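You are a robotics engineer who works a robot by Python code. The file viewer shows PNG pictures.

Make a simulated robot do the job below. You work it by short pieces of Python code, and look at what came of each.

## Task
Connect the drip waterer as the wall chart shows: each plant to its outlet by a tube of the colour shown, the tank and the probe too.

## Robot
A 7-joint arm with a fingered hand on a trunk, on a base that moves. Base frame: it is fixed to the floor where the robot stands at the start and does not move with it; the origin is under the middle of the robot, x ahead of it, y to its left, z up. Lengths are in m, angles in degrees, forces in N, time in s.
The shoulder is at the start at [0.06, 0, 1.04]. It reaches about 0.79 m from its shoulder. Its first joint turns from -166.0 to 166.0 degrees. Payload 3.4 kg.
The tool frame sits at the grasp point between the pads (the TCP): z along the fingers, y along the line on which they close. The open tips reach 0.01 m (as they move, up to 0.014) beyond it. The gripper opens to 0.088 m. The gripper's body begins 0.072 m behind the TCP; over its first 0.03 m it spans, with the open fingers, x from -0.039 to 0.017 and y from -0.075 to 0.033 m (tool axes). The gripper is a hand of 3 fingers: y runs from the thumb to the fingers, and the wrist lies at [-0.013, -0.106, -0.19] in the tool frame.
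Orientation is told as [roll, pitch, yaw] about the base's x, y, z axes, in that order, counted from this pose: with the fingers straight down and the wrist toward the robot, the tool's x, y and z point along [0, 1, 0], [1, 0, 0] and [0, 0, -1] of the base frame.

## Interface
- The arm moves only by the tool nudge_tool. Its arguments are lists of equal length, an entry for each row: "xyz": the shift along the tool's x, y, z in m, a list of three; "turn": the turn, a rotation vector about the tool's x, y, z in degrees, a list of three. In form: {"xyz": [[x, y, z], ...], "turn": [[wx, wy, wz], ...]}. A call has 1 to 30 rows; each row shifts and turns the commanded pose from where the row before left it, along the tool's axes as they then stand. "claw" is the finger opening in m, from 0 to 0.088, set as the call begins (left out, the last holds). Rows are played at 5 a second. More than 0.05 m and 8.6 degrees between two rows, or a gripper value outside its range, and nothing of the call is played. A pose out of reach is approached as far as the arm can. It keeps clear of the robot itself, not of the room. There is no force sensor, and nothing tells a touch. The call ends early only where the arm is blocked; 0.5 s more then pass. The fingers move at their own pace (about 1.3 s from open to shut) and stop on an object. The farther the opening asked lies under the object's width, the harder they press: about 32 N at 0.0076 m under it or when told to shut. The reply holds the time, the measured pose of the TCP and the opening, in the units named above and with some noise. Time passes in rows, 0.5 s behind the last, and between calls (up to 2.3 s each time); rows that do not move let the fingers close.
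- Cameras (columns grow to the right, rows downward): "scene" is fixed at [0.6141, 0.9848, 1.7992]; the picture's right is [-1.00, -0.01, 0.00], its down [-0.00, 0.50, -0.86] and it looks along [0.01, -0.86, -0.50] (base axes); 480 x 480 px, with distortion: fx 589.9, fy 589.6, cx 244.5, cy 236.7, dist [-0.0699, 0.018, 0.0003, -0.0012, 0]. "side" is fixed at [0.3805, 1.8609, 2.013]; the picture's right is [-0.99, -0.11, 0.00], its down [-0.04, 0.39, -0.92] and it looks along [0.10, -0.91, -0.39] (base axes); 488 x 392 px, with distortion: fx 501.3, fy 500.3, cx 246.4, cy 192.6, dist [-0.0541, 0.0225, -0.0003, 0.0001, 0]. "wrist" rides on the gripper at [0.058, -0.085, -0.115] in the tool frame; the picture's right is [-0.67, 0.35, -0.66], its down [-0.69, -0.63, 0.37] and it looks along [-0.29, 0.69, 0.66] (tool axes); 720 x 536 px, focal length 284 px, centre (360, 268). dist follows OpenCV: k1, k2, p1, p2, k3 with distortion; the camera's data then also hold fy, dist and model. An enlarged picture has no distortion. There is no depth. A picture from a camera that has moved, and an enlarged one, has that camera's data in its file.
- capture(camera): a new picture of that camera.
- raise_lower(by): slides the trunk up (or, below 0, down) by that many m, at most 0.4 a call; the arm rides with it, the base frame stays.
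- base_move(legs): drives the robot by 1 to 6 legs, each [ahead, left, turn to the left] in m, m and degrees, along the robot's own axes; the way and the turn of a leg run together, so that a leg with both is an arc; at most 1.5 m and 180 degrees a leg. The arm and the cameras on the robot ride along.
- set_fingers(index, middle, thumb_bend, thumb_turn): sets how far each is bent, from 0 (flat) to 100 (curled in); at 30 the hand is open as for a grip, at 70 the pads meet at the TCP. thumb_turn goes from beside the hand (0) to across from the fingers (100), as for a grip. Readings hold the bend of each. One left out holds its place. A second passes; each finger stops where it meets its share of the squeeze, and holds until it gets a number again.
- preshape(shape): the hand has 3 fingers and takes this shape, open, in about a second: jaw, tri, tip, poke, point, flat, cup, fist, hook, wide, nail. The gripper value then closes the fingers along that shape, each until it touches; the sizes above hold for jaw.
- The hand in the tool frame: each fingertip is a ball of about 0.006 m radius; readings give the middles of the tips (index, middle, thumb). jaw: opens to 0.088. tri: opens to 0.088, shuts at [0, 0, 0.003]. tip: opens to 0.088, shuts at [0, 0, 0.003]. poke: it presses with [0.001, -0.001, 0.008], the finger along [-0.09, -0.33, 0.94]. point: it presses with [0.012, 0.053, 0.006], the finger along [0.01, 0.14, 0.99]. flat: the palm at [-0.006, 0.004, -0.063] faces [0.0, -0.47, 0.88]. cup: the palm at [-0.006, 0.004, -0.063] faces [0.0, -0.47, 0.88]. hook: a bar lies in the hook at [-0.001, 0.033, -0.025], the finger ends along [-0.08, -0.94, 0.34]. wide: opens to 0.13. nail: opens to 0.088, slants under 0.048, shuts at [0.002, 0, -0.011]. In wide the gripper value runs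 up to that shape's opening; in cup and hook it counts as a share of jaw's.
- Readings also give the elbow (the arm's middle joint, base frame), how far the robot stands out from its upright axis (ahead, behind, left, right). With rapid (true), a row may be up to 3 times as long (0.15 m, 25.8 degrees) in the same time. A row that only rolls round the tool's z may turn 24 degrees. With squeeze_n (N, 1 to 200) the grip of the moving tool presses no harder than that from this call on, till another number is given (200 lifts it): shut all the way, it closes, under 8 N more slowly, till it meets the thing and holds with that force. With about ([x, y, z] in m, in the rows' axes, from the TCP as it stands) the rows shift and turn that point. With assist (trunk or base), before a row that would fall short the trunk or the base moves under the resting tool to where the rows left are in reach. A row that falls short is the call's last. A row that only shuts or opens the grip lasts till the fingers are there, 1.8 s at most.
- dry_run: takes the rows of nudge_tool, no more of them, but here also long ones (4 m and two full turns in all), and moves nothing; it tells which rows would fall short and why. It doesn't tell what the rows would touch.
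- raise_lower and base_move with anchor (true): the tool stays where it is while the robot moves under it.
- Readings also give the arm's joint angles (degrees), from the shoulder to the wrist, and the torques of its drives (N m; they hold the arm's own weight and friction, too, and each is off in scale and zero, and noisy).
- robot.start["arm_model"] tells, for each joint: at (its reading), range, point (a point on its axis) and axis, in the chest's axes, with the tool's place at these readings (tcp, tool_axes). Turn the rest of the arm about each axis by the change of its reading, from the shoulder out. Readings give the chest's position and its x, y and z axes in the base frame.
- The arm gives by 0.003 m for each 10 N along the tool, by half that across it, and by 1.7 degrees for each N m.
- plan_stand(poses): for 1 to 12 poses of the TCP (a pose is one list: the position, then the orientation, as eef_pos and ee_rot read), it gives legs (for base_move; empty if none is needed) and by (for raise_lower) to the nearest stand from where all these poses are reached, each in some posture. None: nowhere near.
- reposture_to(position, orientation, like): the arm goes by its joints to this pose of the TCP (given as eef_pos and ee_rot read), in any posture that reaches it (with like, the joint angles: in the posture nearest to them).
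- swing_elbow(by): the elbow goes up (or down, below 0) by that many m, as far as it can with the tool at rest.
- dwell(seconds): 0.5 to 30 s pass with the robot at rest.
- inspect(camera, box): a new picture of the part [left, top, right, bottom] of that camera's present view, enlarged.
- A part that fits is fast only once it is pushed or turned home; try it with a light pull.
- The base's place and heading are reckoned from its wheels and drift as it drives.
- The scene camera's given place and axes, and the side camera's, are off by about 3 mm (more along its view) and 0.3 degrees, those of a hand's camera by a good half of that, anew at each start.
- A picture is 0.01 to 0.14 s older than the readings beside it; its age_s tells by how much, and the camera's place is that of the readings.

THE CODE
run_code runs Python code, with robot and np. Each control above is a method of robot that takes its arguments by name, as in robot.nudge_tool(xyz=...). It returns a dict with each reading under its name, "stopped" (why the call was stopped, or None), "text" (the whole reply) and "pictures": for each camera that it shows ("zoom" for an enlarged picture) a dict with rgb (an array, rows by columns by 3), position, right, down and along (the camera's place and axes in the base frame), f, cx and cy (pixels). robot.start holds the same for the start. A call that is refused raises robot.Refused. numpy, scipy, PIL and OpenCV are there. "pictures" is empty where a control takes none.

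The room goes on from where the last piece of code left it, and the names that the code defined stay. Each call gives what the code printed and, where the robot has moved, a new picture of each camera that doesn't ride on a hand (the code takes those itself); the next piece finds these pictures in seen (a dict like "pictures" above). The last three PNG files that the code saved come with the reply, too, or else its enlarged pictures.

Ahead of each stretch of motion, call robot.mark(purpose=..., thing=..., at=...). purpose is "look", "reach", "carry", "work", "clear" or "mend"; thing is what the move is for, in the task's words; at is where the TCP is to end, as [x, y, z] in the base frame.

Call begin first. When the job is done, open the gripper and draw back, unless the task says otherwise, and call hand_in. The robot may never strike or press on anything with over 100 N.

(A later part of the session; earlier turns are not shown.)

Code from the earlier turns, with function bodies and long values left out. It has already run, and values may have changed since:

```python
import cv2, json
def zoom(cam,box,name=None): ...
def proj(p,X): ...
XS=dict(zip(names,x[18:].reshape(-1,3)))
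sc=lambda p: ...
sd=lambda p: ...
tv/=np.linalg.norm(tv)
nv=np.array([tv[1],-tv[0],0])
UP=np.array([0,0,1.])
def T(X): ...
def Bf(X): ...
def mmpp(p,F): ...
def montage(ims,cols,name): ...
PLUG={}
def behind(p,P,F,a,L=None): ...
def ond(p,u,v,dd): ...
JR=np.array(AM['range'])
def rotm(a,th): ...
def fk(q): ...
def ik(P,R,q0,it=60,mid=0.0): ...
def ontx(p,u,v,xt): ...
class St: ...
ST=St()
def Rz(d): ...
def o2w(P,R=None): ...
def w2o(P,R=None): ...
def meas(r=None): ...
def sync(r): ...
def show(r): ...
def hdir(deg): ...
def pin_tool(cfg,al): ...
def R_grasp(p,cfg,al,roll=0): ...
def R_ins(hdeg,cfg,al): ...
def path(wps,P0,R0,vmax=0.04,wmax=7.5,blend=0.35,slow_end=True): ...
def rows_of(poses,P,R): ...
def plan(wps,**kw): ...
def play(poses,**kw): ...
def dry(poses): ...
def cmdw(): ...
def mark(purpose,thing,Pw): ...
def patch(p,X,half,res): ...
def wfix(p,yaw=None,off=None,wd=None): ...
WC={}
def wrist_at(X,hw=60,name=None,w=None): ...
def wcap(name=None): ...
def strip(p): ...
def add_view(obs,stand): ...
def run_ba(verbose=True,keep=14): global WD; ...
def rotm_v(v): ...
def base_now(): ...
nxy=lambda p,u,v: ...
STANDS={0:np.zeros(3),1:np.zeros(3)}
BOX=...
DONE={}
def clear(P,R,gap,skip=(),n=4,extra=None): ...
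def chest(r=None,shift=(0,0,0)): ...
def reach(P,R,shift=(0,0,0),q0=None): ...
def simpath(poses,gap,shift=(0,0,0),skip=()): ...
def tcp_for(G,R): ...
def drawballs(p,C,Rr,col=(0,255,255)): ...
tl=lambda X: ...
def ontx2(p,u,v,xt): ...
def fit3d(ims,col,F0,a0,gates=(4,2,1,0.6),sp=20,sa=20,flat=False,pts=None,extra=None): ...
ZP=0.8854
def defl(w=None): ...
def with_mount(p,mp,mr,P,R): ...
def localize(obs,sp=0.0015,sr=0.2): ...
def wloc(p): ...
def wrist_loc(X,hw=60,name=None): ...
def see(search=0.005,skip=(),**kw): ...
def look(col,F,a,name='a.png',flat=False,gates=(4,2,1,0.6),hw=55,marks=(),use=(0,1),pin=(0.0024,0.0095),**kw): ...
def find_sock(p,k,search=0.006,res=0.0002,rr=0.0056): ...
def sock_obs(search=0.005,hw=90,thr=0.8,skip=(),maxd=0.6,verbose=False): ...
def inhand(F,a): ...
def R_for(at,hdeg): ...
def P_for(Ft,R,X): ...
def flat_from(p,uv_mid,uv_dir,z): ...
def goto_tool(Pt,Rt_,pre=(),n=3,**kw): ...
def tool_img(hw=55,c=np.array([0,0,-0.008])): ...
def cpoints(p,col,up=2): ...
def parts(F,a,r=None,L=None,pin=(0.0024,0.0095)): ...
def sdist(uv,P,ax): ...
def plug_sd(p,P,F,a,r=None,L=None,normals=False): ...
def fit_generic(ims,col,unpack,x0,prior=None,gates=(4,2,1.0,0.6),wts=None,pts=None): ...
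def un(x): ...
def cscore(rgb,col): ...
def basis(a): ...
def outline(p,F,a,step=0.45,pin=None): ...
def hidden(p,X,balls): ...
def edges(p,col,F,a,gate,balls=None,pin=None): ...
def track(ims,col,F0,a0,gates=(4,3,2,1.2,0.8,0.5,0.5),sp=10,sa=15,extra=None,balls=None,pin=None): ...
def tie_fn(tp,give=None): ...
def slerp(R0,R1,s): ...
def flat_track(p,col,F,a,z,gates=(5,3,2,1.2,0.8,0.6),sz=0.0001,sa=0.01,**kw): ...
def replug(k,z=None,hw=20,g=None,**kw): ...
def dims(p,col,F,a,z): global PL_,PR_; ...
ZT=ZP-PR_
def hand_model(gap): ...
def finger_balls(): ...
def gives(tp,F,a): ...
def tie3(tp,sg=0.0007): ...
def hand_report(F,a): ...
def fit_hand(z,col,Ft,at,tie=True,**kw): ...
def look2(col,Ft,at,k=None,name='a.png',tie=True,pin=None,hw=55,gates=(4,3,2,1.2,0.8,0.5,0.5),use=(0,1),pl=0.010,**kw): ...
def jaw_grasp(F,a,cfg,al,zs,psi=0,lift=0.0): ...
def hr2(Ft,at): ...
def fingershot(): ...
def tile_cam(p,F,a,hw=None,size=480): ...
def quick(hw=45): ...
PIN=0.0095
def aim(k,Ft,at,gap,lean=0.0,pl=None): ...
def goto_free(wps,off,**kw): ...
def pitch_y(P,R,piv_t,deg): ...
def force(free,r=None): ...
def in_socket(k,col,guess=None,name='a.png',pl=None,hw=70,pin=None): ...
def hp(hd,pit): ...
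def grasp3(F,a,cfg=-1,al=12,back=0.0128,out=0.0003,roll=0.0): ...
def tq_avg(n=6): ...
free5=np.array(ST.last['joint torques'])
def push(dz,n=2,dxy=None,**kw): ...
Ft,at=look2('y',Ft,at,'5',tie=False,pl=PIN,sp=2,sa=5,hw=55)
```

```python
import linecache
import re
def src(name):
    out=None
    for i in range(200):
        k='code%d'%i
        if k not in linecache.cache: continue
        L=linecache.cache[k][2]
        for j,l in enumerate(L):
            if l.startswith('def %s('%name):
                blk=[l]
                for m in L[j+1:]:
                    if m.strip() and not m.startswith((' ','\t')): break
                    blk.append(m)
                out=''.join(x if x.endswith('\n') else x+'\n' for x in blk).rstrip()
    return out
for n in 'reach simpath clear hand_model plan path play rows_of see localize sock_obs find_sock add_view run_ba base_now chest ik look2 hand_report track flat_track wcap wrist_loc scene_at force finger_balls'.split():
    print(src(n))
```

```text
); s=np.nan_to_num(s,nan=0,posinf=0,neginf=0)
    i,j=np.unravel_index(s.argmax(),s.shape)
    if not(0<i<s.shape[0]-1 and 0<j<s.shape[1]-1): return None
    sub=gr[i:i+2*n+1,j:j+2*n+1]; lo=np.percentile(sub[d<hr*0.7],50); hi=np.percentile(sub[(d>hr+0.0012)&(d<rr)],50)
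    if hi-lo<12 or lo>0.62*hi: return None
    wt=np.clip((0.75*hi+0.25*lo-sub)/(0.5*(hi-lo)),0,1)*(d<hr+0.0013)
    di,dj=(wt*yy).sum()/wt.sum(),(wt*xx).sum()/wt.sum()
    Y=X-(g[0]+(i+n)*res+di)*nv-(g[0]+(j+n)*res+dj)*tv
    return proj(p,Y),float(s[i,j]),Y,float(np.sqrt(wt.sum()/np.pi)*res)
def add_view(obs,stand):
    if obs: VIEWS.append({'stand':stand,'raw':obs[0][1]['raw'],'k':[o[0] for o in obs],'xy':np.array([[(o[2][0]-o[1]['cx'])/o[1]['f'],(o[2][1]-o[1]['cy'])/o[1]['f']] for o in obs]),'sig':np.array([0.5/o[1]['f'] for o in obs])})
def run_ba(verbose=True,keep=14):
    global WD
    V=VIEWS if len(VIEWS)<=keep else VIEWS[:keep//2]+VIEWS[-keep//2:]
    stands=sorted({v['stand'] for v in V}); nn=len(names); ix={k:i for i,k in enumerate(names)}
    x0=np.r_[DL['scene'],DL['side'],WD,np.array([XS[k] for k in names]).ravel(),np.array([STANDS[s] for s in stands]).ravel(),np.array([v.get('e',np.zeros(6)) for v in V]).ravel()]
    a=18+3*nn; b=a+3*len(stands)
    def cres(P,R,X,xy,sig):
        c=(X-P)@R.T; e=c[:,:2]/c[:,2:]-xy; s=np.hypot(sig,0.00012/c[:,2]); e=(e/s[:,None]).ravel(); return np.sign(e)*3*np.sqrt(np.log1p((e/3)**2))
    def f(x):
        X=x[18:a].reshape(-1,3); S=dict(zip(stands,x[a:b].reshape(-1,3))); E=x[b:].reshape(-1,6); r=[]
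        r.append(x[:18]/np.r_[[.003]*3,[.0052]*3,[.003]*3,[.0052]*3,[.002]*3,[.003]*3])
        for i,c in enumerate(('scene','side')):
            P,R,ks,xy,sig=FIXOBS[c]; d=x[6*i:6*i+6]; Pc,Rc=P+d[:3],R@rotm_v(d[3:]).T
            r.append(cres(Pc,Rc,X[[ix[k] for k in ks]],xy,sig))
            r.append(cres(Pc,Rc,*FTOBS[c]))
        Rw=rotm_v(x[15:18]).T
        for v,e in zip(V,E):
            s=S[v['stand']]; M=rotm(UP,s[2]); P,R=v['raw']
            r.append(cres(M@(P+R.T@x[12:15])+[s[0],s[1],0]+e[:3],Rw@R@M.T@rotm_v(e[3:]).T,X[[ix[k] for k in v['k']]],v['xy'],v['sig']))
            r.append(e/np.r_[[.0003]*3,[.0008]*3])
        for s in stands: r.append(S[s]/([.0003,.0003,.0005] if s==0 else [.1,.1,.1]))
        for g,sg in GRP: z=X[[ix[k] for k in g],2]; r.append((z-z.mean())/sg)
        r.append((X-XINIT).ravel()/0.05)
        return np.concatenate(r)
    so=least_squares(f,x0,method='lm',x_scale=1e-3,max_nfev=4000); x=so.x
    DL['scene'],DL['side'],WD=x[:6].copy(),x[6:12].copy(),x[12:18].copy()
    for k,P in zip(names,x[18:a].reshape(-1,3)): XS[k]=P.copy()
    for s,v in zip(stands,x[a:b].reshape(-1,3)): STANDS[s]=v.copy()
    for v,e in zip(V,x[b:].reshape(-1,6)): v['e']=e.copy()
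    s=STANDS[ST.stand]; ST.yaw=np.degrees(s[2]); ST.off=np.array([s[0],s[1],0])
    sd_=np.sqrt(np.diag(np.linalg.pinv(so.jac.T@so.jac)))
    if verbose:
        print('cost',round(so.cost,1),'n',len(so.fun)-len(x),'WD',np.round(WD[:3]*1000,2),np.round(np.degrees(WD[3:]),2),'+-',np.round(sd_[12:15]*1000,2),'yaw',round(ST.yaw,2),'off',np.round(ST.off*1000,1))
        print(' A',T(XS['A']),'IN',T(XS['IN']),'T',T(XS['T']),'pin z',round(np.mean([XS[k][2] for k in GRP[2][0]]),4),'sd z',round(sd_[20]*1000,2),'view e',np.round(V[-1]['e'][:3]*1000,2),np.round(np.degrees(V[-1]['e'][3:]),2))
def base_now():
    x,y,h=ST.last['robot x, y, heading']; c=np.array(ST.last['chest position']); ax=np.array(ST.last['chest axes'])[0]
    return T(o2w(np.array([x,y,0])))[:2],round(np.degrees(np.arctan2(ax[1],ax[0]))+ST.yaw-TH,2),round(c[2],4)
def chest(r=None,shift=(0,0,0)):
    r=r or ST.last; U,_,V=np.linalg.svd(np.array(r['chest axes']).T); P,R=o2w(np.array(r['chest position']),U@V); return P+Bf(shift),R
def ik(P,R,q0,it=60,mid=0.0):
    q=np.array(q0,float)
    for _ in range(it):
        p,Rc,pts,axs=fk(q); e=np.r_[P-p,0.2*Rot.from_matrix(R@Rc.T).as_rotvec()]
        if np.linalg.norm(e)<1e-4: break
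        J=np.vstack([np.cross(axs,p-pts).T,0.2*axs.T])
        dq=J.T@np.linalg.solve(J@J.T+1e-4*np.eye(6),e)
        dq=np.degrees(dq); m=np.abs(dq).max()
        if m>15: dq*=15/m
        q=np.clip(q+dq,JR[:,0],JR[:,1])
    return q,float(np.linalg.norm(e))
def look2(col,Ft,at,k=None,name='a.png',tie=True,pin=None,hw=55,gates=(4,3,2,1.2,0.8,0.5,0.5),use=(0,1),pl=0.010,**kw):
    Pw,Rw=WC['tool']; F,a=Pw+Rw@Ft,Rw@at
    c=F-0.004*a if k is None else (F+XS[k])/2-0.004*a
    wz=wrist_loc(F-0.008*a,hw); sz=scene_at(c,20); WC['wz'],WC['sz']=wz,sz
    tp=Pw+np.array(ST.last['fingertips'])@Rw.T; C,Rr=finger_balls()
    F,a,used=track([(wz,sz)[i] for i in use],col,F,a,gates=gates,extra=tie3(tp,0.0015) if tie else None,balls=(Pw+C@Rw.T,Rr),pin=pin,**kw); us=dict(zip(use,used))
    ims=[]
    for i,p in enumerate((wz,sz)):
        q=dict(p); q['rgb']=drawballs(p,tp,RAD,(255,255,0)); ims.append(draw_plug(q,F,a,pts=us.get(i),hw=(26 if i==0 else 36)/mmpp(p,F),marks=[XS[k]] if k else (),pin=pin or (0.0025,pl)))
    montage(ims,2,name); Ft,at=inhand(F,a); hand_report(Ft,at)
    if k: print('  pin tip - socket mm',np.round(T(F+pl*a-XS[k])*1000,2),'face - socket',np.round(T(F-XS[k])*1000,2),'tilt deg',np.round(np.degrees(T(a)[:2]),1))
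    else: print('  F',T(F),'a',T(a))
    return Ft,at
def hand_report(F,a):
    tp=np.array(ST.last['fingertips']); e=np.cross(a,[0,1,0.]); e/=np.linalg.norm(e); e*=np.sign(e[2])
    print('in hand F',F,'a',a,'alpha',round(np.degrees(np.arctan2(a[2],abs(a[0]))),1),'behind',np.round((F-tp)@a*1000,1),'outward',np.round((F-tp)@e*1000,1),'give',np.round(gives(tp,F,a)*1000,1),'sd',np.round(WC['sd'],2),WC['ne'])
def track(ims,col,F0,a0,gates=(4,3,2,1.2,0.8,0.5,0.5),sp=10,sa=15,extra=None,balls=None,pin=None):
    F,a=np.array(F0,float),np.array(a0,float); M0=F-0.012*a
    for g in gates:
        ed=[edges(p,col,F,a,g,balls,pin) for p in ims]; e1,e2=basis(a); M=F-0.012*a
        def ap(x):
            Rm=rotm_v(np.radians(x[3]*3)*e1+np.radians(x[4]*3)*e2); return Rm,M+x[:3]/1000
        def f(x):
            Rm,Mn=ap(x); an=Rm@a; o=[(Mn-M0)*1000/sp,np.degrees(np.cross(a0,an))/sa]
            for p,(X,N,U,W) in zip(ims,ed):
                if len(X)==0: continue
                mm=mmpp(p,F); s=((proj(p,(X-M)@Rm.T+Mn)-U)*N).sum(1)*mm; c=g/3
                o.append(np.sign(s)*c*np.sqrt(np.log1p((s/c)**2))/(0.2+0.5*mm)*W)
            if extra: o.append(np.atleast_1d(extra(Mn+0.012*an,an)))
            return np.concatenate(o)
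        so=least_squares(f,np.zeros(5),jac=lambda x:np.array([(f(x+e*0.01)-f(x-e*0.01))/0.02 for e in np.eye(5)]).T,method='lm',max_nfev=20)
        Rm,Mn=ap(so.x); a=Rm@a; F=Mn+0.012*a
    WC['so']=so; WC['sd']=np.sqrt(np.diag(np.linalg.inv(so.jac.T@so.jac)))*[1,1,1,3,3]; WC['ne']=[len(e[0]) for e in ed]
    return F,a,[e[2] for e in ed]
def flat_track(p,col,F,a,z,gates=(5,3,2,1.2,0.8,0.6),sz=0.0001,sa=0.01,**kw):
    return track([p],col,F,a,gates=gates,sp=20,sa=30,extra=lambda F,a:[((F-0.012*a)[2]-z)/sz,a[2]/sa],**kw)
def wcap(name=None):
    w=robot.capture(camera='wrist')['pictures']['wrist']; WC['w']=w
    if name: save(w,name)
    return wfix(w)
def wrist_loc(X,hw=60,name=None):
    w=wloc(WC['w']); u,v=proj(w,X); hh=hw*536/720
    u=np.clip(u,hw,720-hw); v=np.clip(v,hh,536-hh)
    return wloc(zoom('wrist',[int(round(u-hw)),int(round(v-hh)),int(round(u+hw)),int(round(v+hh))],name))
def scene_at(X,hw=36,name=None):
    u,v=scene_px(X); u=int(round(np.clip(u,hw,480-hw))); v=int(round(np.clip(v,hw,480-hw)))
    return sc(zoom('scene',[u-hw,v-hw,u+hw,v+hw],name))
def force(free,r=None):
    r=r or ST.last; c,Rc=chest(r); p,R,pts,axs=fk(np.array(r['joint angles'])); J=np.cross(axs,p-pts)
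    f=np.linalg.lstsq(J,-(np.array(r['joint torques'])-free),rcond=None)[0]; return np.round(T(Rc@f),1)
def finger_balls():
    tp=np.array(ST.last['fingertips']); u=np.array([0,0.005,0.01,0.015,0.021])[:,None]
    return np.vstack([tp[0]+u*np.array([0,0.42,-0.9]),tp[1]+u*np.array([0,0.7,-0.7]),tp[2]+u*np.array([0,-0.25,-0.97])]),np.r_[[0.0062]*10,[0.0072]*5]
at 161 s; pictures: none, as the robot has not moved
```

```python
for n in 'reach simpath clear hand_model plan path play rows_of see localize sock_obs meas show mark cscore'.split():
    print(src(n))
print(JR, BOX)
```

```text
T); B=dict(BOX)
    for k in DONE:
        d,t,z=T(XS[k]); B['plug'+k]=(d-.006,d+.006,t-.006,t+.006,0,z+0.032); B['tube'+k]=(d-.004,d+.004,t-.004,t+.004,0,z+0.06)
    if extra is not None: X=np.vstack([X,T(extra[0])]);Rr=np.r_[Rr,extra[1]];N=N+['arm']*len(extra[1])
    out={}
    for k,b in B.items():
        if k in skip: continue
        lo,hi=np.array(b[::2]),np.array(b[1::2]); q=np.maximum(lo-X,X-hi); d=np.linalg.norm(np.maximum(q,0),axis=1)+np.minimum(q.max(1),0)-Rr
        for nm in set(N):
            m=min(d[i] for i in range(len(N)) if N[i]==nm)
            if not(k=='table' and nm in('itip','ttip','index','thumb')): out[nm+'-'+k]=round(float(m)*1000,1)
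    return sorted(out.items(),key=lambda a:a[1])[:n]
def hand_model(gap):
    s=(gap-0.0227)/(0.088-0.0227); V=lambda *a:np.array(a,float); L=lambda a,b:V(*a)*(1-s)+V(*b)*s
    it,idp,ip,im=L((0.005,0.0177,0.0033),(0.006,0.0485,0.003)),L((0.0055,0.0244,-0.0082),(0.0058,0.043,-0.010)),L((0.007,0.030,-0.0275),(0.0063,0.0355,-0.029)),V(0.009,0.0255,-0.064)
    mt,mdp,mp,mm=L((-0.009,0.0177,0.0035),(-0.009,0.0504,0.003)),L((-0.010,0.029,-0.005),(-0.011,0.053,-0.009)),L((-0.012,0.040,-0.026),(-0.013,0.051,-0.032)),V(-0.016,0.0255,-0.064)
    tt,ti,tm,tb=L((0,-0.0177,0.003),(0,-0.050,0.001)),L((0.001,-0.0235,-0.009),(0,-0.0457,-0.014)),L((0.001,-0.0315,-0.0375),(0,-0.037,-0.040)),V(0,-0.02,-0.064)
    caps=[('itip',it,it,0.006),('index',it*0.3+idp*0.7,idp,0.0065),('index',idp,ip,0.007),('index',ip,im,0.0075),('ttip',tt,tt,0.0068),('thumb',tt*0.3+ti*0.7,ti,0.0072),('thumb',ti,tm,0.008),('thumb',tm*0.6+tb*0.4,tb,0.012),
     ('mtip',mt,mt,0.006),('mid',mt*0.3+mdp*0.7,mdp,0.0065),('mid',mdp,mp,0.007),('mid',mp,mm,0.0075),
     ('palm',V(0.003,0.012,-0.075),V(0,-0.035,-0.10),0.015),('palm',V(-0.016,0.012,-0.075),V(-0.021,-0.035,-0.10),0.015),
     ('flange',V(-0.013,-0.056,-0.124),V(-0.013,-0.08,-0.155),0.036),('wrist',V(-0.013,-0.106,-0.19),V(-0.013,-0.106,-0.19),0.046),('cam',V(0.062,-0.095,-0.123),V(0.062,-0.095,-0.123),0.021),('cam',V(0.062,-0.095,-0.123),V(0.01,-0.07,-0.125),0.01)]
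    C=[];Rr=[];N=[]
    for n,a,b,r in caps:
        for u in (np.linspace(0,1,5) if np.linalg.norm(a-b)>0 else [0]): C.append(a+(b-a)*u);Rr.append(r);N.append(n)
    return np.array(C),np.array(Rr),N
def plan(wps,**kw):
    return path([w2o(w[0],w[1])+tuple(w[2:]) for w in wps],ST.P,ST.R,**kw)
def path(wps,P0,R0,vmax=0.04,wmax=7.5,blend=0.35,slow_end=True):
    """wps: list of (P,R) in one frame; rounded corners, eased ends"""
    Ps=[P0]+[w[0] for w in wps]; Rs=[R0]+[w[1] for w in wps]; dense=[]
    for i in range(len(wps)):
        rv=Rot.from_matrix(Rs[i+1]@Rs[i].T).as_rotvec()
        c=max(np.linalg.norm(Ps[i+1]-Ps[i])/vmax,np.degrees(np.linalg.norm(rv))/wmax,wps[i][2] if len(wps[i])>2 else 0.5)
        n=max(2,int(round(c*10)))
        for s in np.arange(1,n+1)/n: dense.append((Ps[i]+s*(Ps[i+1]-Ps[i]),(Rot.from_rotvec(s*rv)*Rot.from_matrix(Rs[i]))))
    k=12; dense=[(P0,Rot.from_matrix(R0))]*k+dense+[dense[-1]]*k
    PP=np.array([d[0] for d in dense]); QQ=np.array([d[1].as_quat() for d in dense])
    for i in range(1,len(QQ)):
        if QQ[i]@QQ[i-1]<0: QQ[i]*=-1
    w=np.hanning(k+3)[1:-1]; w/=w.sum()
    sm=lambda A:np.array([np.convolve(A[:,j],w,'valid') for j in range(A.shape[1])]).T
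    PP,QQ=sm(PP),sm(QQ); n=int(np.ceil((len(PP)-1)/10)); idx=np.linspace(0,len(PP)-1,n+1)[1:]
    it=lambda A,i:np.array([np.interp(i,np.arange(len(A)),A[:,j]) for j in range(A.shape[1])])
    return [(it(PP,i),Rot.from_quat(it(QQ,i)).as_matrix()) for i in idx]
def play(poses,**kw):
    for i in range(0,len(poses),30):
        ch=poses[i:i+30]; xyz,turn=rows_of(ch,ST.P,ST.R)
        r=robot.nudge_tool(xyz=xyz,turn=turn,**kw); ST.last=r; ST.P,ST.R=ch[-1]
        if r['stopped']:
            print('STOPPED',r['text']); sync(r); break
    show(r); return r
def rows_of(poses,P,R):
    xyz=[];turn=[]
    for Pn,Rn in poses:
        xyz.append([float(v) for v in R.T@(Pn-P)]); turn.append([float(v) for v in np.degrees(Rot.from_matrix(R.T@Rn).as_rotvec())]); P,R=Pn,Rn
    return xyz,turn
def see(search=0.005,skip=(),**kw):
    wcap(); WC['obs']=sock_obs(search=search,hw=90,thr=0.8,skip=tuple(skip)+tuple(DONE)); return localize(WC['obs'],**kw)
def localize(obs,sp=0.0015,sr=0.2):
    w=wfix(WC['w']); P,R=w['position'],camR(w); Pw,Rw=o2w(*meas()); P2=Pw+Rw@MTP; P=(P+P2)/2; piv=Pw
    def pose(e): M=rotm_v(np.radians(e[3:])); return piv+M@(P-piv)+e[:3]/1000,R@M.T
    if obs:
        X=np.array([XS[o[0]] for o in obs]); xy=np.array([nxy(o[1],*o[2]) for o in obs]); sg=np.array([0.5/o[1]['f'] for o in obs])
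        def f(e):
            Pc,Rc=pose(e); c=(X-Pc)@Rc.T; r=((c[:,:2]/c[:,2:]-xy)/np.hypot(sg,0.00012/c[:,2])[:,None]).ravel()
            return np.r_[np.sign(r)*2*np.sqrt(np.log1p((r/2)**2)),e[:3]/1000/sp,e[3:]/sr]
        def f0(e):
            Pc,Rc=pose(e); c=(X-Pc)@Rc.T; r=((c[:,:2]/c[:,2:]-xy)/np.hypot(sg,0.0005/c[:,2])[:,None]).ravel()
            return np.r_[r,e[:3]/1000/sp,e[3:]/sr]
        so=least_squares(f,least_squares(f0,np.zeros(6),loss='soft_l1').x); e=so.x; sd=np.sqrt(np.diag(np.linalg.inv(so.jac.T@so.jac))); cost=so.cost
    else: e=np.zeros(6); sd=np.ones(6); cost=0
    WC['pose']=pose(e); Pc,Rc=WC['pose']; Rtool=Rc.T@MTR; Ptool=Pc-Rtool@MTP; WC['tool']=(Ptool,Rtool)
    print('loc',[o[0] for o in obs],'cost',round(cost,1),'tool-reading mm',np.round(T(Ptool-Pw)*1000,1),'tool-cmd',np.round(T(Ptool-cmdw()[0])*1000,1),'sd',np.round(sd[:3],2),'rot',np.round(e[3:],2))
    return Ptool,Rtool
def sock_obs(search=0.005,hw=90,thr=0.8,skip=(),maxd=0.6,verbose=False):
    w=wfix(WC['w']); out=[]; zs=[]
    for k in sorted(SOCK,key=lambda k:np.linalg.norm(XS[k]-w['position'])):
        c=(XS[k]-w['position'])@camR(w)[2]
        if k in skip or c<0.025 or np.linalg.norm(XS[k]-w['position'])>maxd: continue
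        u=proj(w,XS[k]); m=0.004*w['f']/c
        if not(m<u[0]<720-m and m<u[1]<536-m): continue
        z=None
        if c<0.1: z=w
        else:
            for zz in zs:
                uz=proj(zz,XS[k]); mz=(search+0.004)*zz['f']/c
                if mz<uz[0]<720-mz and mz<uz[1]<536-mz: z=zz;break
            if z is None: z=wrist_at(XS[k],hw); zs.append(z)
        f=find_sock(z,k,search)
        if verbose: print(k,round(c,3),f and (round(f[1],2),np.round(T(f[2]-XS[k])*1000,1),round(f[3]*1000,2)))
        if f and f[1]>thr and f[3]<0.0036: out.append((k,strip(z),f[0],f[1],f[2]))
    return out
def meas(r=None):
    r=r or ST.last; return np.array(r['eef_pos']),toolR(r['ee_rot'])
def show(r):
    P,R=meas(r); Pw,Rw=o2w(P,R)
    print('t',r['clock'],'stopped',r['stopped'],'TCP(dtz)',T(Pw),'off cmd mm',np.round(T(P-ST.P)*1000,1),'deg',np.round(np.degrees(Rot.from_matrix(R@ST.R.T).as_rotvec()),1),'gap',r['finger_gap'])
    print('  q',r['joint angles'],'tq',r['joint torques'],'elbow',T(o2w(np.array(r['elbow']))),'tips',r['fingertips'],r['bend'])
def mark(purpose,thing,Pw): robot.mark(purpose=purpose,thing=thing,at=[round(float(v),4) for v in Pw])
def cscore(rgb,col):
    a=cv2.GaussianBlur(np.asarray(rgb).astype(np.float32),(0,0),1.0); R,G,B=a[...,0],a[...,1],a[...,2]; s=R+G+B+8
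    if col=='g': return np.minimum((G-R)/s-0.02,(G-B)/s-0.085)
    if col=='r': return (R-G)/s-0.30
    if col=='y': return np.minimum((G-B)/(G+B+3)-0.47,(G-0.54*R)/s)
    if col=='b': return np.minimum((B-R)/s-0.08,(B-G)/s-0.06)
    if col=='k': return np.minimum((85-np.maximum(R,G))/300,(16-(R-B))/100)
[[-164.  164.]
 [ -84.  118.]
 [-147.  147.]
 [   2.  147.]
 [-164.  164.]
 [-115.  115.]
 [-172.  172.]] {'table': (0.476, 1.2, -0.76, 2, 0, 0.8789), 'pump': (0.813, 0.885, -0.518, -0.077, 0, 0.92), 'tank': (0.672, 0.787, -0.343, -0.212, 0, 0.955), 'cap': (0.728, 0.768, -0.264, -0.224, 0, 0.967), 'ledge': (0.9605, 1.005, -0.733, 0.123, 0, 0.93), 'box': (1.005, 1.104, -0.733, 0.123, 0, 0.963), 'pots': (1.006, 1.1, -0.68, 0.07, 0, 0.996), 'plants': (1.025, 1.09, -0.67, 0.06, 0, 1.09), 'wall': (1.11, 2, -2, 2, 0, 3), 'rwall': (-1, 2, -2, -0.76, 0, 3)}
at 161 s; pictures: none, as the robot has not moved
```

```python
for n in 'reach simpath fit_flat draw_plug edges parts'.split(): print(src(n))
print(src('clear')[:400])
DONE['5']='y'
ps=sc(zoom('scene',[200,250,320,370]))
PLUG['y1a']=flat_from(ps,(159,266),(167,285),ZP)
PLUG['g3a']=flat_from(ps,(317,335),(345,339),ZP)
ims=[replug(k) for k in ('y1a','g3a','r3a','ba','ka','r2b','r1b','g2b','g1b','y2a','g3b','g1a')]
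montage(ims,4,'a.png')
```

```text
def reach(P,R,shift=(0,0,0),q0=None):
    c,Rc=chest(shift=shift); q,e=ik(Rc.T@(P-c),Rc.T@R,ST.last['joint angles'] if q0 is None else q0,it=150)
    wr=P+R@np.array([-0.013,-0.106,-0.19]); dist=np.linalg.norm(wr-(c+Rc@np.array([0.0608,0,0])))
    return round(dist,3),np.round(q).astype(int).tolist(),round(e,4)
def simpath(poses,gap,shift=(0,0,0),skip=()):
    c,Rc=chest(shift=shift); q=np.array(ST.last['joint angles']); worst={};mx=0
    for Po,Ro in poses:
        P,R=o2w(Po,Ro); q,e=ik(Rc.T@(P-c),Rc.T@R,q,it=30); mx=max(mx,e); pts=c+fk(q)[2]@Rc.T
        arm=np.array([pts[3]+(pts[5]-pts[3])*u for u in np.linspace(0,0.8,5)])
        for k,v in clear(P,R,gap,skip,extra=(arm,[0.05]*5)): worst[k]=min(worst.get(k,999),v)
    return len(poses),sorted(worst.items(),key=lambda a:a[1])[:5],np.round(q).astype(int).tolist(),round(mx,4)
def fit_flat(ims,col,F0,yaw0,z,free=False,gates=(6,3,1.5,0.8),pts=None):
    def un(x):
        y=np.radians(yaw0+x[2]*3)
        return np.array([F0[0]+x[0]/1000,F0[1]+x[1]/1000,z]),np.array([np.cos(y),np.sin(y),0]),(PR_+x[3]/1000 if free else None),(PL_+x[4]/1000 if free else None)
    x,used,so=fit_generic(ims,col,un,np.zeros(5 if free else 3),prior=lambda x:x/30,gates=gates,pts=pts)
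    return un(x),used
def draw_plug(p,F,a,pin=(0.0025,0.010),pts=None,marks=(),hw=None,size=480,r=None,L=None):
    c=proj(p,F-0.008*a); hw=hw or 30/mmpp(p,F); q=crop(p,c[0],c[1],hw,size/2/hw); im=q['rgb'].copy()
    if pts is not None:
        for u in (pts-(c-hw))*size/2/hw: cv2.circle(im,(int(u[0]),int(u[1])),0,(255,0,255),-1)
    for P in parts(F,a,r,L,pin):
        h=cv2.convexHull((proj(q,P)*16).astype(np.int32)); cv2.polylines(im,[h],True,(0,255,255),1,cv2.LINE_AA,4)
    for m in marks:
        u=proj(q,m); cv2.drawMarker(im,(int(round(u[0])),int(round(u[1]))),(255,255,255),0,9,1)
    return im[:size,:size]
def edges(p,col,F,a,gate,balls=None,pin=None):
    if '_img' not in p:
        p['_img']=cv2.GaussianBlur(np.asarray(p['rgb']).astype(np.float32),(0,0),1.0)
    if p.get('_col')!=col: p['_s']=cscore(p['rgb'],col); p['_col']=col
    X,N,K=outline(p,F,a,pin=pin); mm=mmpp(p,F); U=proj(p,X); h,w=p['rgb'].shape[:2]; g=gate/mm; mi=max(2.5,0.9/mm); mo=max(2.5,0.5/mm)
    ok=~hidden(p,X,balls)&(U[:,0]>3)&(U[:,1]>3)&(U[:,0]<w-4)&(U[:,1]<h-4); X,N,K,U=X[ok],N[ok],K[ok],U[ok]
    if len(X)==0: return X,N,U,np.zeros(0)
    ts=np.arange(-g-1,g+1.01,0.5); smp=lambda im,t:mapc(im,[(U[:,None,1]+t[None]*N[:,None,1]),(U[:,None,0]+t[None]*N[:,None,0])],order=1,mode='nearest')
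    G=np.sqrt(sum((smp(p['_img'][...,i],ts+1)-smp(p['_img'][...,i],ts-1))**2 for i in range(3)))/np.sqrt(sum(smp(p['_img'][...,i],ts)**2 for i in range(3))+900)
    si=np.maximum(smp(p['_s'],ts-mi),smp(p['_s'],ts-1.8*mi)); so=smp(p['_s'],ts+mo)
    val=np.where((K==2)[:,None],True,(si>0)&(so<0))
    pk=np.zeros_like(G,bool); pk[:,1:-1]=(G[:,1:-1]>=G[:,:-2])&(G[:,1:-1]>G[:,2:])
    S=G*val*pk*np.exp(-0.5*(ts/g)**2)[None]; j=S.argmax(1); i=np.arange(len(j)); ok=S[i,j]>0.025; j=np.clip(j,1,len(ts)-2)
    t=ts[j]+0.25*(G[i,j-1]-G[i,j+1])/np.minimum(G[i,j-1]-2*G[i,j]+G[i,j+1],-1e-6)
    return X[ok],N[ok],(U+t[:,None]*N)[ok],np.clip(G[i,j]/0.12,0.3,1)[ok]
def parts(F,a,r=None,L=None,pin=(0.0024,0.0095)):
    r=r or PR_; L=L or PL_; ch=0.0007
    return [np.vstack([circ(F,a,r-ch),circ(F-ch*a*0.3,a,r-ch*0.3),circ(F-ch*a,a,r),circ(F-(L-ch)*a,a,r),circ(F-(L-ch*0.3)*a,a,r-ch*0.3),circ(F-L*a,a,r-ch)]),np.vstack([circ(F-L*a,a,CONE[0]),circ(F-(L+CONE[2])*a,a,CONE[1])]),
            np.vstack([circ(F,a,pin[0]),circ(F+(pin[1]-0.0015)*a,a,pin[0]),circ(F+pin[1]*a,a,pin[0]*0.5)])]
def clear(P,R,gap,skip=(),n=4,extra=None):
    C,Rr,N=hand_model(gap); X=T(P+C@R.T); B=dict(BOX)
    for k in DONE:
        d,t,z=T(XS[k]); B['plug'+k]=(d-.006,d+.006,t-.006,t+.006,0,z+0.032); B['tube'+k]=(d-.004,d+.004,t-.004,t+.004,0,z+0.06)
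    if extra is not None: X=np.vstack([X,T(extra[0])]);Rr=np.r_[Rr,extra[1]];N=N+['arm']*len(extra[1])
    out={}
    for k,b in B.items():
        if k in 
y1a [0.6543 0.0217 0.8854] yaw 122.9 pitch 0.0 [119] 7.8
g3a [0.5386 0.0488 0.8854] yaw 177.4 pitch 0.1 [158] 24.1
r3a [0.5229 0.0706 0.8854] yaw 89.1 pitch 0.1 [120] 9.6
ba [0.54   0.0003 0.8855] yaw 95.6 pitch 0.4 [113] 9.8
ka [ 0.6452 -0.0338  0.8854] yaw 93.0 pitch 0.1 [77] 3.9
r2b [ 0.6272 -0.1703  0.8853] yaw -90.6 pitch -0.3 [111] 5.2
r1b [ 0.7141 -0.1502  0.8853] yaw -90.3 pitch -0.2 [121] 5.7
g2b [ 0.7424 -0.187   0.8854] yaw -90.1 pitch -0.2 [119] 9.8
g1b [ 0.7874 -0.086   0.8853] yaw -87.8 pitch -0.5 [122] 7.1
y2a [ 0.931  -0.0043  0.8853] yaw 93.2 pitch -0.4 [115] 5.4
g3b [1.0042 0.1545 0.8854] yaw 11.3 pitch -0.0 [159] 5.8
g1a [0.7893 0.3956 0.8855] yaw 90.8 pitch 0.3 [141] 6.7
at 161 s; pictures: a.png
```

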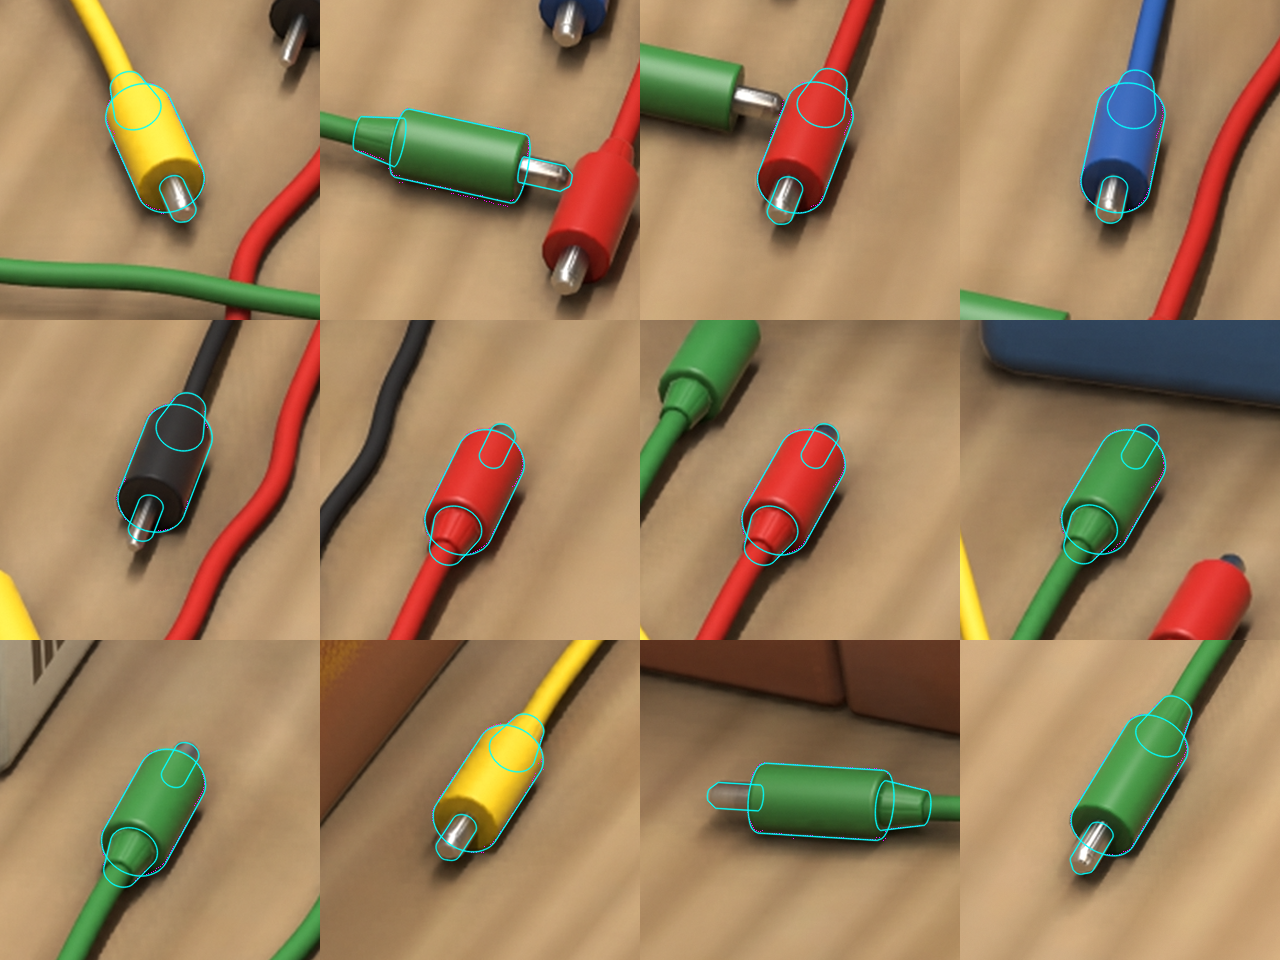

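```python
print(src('jaw_grasp')); print(src('R_grasp')); print(src('dry'))
print(base_now(), ST.last['stands out'])
F,a=PLUG['y1a']
def flat_pose(F,a,cfg=-1,al=11,roll=0,back=0.0130,h=0.0075,zs=None):
    """jaw pose over a flat plug: mean of the finger tips and thumb `h` over the surface; roll>0 lowers the thumb"""
    a=np.array([a[0],a[1],0]); a/=np.linalg.norm(a); zs=ZT if zs is None else zs
    y=np.cross(UP,a)*(-cfg); y=y*np.cos(np.radians(roll))+UP*np.sin(np.radians(roll))
    at=pin_tool(cfg,al); yt=np.array([0,1.,0])
    R=np.c_[a,y,np.cross(a,y)]@np.c_[at,yt,np.cross(at,yt)].T
    G=F-a*back; G[2]=zs+h
    return G-R@np.array([-0.002,0,0.003]),R
for roll in (0,2,4):
  Pg,Rg=flat_pose(F,a,-1,11,roll)
  tips=np.array([[0.0045,0.0125,0.0033],[-0.009,0.0125,0.0033],[0,-0.0125,0.003]])
  print(roll,np.round(((Pg+tips@Rg.T)[:,2]-ZT)*1000,1))
for tb in (-0.1,-0.05,0):
    sh=(0,tb+0.291,0)
    print(tb,'y1a',reach(Pg,Rg,sh,q0=[0,50,0,60,0,60,100]))
    for h in (-15,0,15):
        R=R_ins(h,-1,11); P=XS['C']-R@np.array([-0.0155,0,0.005]); print('  C',h,reach(P,R,sh,q0=[0,60,0,60,0,30,0]),clear(P,R,0.01))
```

```text
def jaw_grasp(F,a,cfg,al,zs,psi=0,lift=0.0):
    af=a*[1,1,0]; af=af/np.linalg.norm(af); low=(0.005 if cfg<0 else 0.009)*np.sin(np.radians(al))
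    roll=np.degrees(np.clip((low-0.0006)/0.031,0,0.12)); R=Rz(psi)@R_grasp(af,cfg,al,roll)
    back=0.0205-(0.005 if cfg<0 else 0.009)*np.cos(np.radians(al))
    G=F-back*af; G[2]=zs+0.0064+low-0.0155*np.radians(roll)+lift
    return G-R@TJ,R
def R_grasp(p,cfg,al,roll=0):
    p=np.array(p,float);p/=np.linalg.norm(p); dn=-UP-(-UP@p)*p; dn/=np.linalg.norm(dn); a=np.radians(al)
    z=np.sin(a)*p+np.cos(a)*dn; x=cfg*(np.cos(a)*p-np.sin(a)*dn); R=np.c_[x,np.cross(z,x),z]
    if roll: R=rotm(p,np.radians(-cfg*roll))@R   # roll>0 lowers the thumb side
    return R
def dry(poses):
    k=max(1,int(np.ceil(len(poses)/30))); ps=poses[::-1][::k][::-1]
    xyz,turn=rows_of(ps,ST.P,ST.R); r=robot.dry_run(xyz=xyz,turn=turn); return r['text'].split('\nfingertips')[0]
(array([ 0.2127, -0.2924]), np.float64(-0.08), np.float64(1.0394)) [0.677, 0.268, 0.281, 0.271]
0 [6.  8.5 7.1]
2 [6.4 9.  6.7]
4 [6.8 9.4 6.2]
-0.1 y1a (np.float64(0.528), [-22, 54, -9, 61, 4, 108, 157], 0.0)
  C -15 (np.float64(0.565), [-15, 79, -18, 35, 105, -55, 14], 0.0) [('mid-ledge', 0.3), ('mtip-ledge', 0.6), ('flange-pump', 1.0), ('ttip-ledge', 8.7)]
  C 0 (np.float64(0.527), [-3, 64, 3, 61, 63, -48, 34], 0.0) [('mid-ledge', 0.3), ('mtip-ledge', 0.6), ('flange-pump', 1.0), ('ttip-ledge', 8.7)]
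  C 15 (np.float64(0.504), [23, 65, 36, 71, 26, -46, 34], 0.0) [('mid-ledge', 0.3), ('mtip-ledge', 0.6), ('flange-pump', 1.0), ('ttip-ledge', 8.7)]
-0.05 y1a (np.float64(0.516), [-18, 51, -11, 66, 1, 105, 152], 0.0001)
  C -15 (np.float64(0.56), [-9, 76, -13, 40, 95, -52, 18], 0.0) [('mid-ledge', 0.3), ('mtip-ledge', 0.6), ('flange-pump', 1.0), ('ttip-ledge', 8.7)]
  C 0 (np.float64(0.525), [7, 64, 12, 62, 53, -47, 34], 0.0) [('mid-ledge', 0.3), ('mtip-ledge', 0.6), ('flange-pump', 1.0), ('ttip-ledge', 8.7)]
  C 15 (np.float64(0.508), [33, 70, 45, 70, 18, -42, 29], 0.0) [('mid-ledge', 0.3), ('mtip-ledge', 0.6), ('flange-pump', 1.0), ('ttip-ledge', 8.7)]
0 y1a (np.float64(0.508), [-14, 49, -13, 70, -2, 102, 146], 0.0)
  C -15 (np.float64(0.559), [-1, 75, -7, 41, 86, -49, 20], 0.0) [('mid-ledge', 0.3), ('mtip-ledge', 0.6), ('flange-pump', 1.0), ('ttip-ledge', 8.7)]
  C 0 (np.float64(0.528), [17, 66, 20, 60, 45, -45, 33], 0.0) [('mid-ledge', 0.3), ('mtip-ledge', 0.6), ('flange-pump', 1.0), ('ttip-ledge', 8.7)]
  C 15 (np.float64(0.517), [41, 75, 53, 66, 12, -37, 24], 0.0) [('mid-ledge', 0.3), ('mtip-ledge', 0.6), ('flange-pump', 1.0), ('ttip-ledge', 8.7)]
at 161 s; pictures: none, as the robot has not moved
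```

```python
def dryw(wps,shift=(0,0,0),full=False):
    s=Bf(shift); ps=[w2o(w[0]-s,w[1]) for w in wps]; xyz,turn=rows_of(ps,ST.P,ST.R)
    r=robot.dry_run(xyz=xyz,turn=turn); return r if full else r['text'].split('\nfingertips')[0]
Pw,Rw=WC['tool']
sh=(0,0.27,0)
F,a=PLUG['y1a']; Pg,Rg=flat_pose(F,a,-1,11,2)
def Rv(yh,al=11,cfg=-1):
    """vertical hand with tool y heading yh (table frame)"""
    return R_grasp(hdir(yh-90 if cfg<0 else yh+90),cfg,al)
print(np.round(Rv(213)-Rg,2))
s=Bf(sh)
w1=[(Pw-Rw[:,2]*0.03+UP*0.02+s,Rw),(Bf([0.76,-0.38,1.03])+s,slerp(Rw,Rv(-30),0.7)),(Bf([0.68,-0.32,1.03])+s,Rv(-80)),(Pg+UP*0.12,Rg),(Pg,Rg)]
r=dryw(w1,sh,True); print(r.keys()); print(r['text'])
for h in (0,15,25):
    R=R_ins(h,-1,11); P=XS['C']-R@np.array([-0.0155,0,0.005])
    w2=w1+[(Pg+UP*0.1,Rg),(P+UP*0.08,R),(P,R)]
    print(h,dryw(w2,sh))
```

```text
[[ 0.01  0.    0.03]
 [ 0.   -0.    0.01]
 [-0.   -0.03 -0.  ]]
dict_keys(['stopped', 'text', 'would fall short', 'fingertips at the last pose, as now bent (base frame)', 'pictures'])
would fall short: row 4 (row 4: joint 6 at its end (1 is at the shoulder); short by 0.007 m and 8.0 degrees; another posture of the arm reaches the last pose; with assist the robot looks for a place from which the rows are in reach)
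fingertips at the last pose, as now bent (base frame): [[0.545, -0.435, 0.886], [0.54, -0.423, 0.889], [0.562, -0.426, 0.887]]
0 would fall short: row 4 (row 4: joint 6 at its end (1 is at the shoulder); short by 0.007 m and 8.0 degrees; another posture of the arm reaches the last pose; with assist the robot looks for a place from which the rows are in reach)
15 would fall short: row 4 (row 4: joint 6 at its end (1 is at the shoulder); short by 0.007 m and 8.0 degrees; another posture of the arm reaches the last pose; with assist the robot looks for a place from which the rows are in reach)
25 would fall short: row 4 (row 4: joint 6 at its end (1 is at the shoulder); short by 0.007 m and 8.0 degrees; another posture of the arm reaches the last pose; with assist the robot looks for a place from which the rows are in reach)
at 161 s; pictures: scene, side
```

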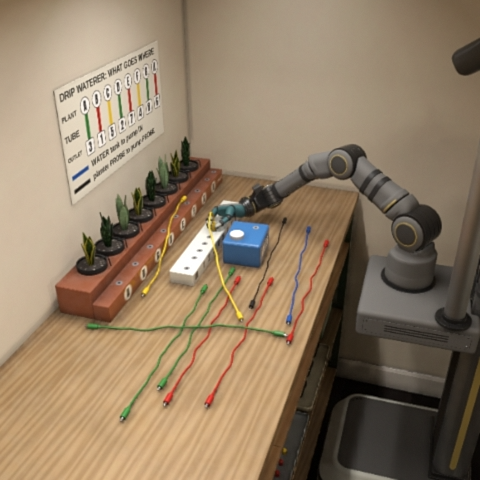

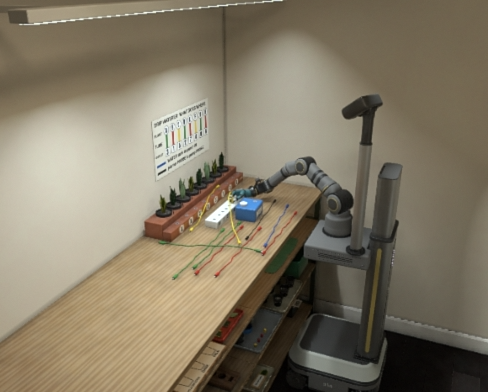

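```python
for up in (0,0.04,0.07):
  for st in (0.24,0.30,0.34):
    sh=(0,st,up); s=Bf(sh)
    w1=[(Pw-Rw[:,2]*0.03+UP*0.02+s,Rw),(Bf([0.76,-0.38,1.03])+s,slerp(Rw,Rv(-30),0.7)),(Bf([0.68,-0.32,1.0])+s,Rv(-90)),(Pg+UP*0.03,Rg),(Pg,Rg)]
    res=[]
    for h in (0,15,25):
        R=R_ins(h,-1,11); P=XS['C']-R@np.array([-0.0155,0,0.005])
        w2=w1+[(Pg+UP*0.02,Rg),(Pg+UP*0.08+nv*0.05,slerp(Rg,R,0.25)),(P+UP*0.06,R),(P,R)]
        res.append(dryw(w2,sh)[18:120])
    print(up,st,res)
```

```text
0 0.24 ['ach', 'ach', 'ach']
0 0.3 ['ach', 'ach', 'ach']
0 0.34 ['ach', 'ach', 'ach']
0.04 0.24 ['ach', 'ach', 'ach']
0.04 0.3 ['ach', 'ach', 'ach']
0.04 0.34 ['ach', 'ach', 'ach']
0.07 0.24 ['ach', 'ach', 'ach']
0.07 0.3 ['ach', 'ach', 'ach']
0.07 0.34 ['ach', 'ach', 'ach']
at 161 s; pictures: scene, side
```

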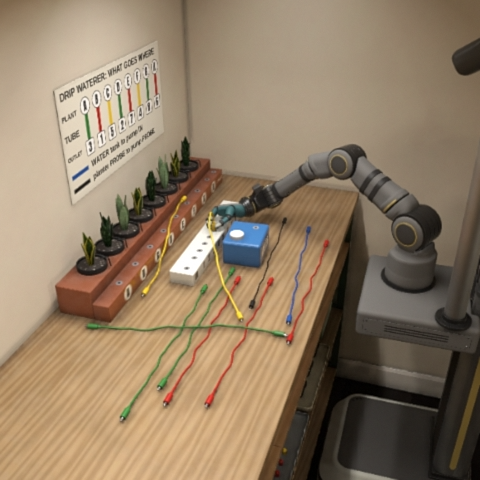

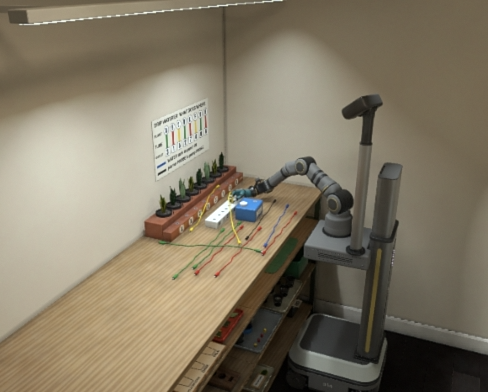

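```python
z=sd(zoom('side',[170,230,420,392]))
im=z['rgb'].copy()
for zz in (0.0,0.3,0.6):
    pts=np.array([proj(z,Bf([0.46,t,zz])) for t in np.linspace(-0.55,0.3,10)]).astype(np.int32)
    cv2.polylines(im,[pts],False,(255,255,0),1)
from PIL import Image
Image.fromarray(im).resize((976,784)).save('a.png')
z=zoom('scene',[270,300,480,480],'b.png')
```

```text
at 161 s; pictures: a.png, b.png
```

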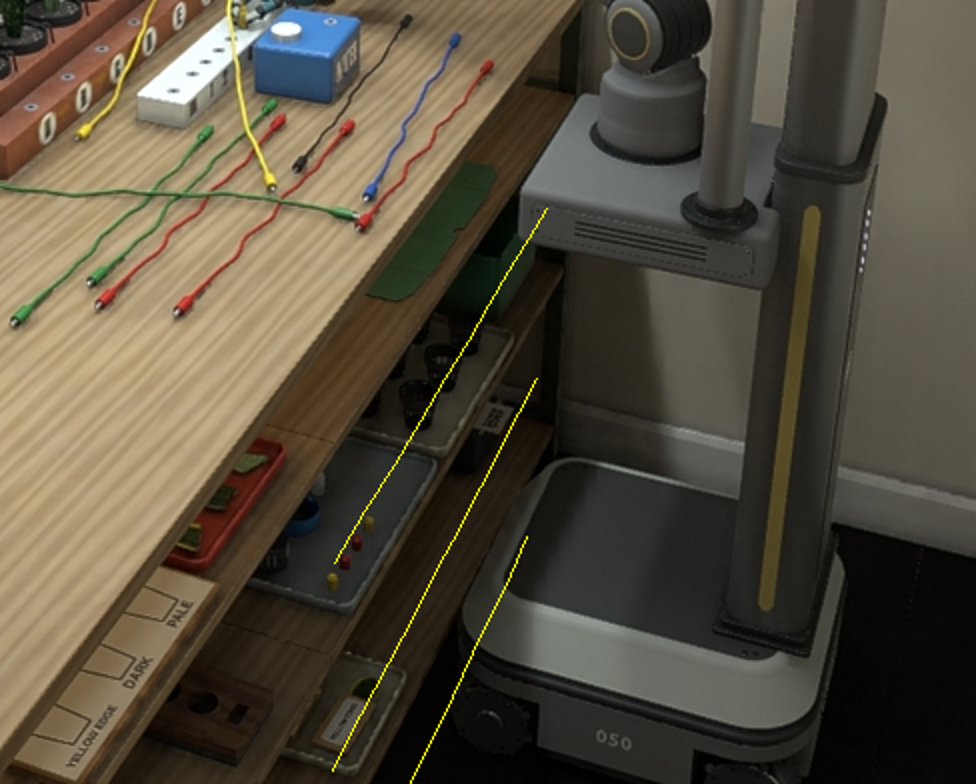

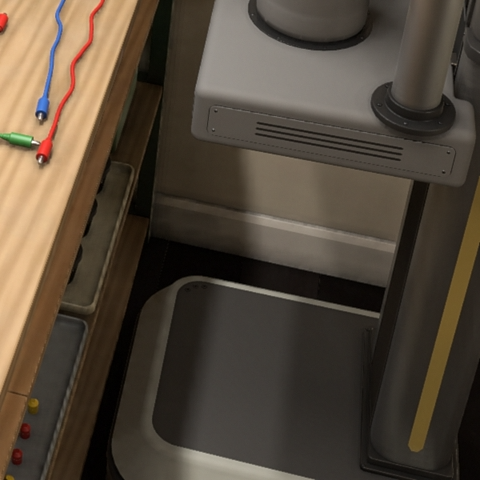

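```python
Pw,Rw=cmdw()
hd=Rw[:,2].copy(); hd[2]=0; hd/=np.linalg.norm(hd)
Pe=Bf([0.655,-0.27,1.0])
wps=[(Pw-UP*0.001,Rw,1.5),(Pw-hd*0.028+UP*0.012,Rw,1.5),(Bf([0.77,-0.385,1.02]),slerp(Rw,Rv(-40),0.55)),(Pe,Rv(-95))]
poses=plan(wps); print(simpath(poses,0.028,skip=('plug5','tube5')), dry(poses))
mark('clear','yellow tube',Pe)
r=play(poses,claw=0.028)
mark('reach','yellow tube, free plug',PLUG['y1a'][0])
r=robot.base_move(legs=[[0.0,0.29,0.0]]); sync(r); show(r); print(base_now())
STANDS[2]=STANDS[1].copy(); ST.stand=2
wcap('w.png'); O=sock_obs(search=0.018,skip=tuple(DONE),verbose=True)
```

```text
(21, [('mid-pump', 2.4), ('mtip-pump', 3.2), ('palm-pump', 4.1), ('ttip-pump', 13.5), ('ttip-tank', 19.1)], [-38, 25, -27, 88, -22, 90, 106], 0.0001) every row is in reach
t 166.4 stopped None TCP(dtz) [ 0.6547 -0.2679  1.    ] off cmd mm [-0.3  2.1  0. ] deg [-0.  -0.  -0.2] gap 0.0273
  q [-38.7, 25.2, -28.2, 87.6, -20.8, 90.6, 105.8] tq [0.59, -8.06, -0.5, -6.46, -0.3, 0.46, 0.01] elbow [ 0.3883 -0.2178  1.2625] tips [[0.0042, 0.02, 0.0024], [-0.0086, 0.0199, 0.003], [-0.0002, -0.0208, 0.0035]] [57.0, 57.0, 58.0, 100.0]
t 168.4 stopped None TCP(dtz) [0.6536 0.0137 1.0009] off cmd mm [0. 0. 0.] deg [0. 0. 0.] gap 0.0273
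  q [-38.5, 25.2, -28.3, 87.7, -20.8, 90.5, 105.6] tq [-0.34, -7.7, -0.24, -6.49, -0.24, 0.46, 0.09] elbow [0.3882 0.0629 1.2637] tips [[0.0042, 0.02, 0.0024], [-0.0086, 0.0199, 0.003], [-0.0002, -0.0208, 0.0035]] [57.0, 57.0, 58.0, 100.0]
(array([ 0.2122, -0.0083]), np.float64(-0.03), np.float64(1.0397))
IN 0.189 (0.95, array([-0.6, -7.4,  0. ]), 3.25)
T 0.367 (0.95, array([-1.2, -8. ,  0. ]), 3.14)
at 168 s; pictures: scene, side, w.png
```

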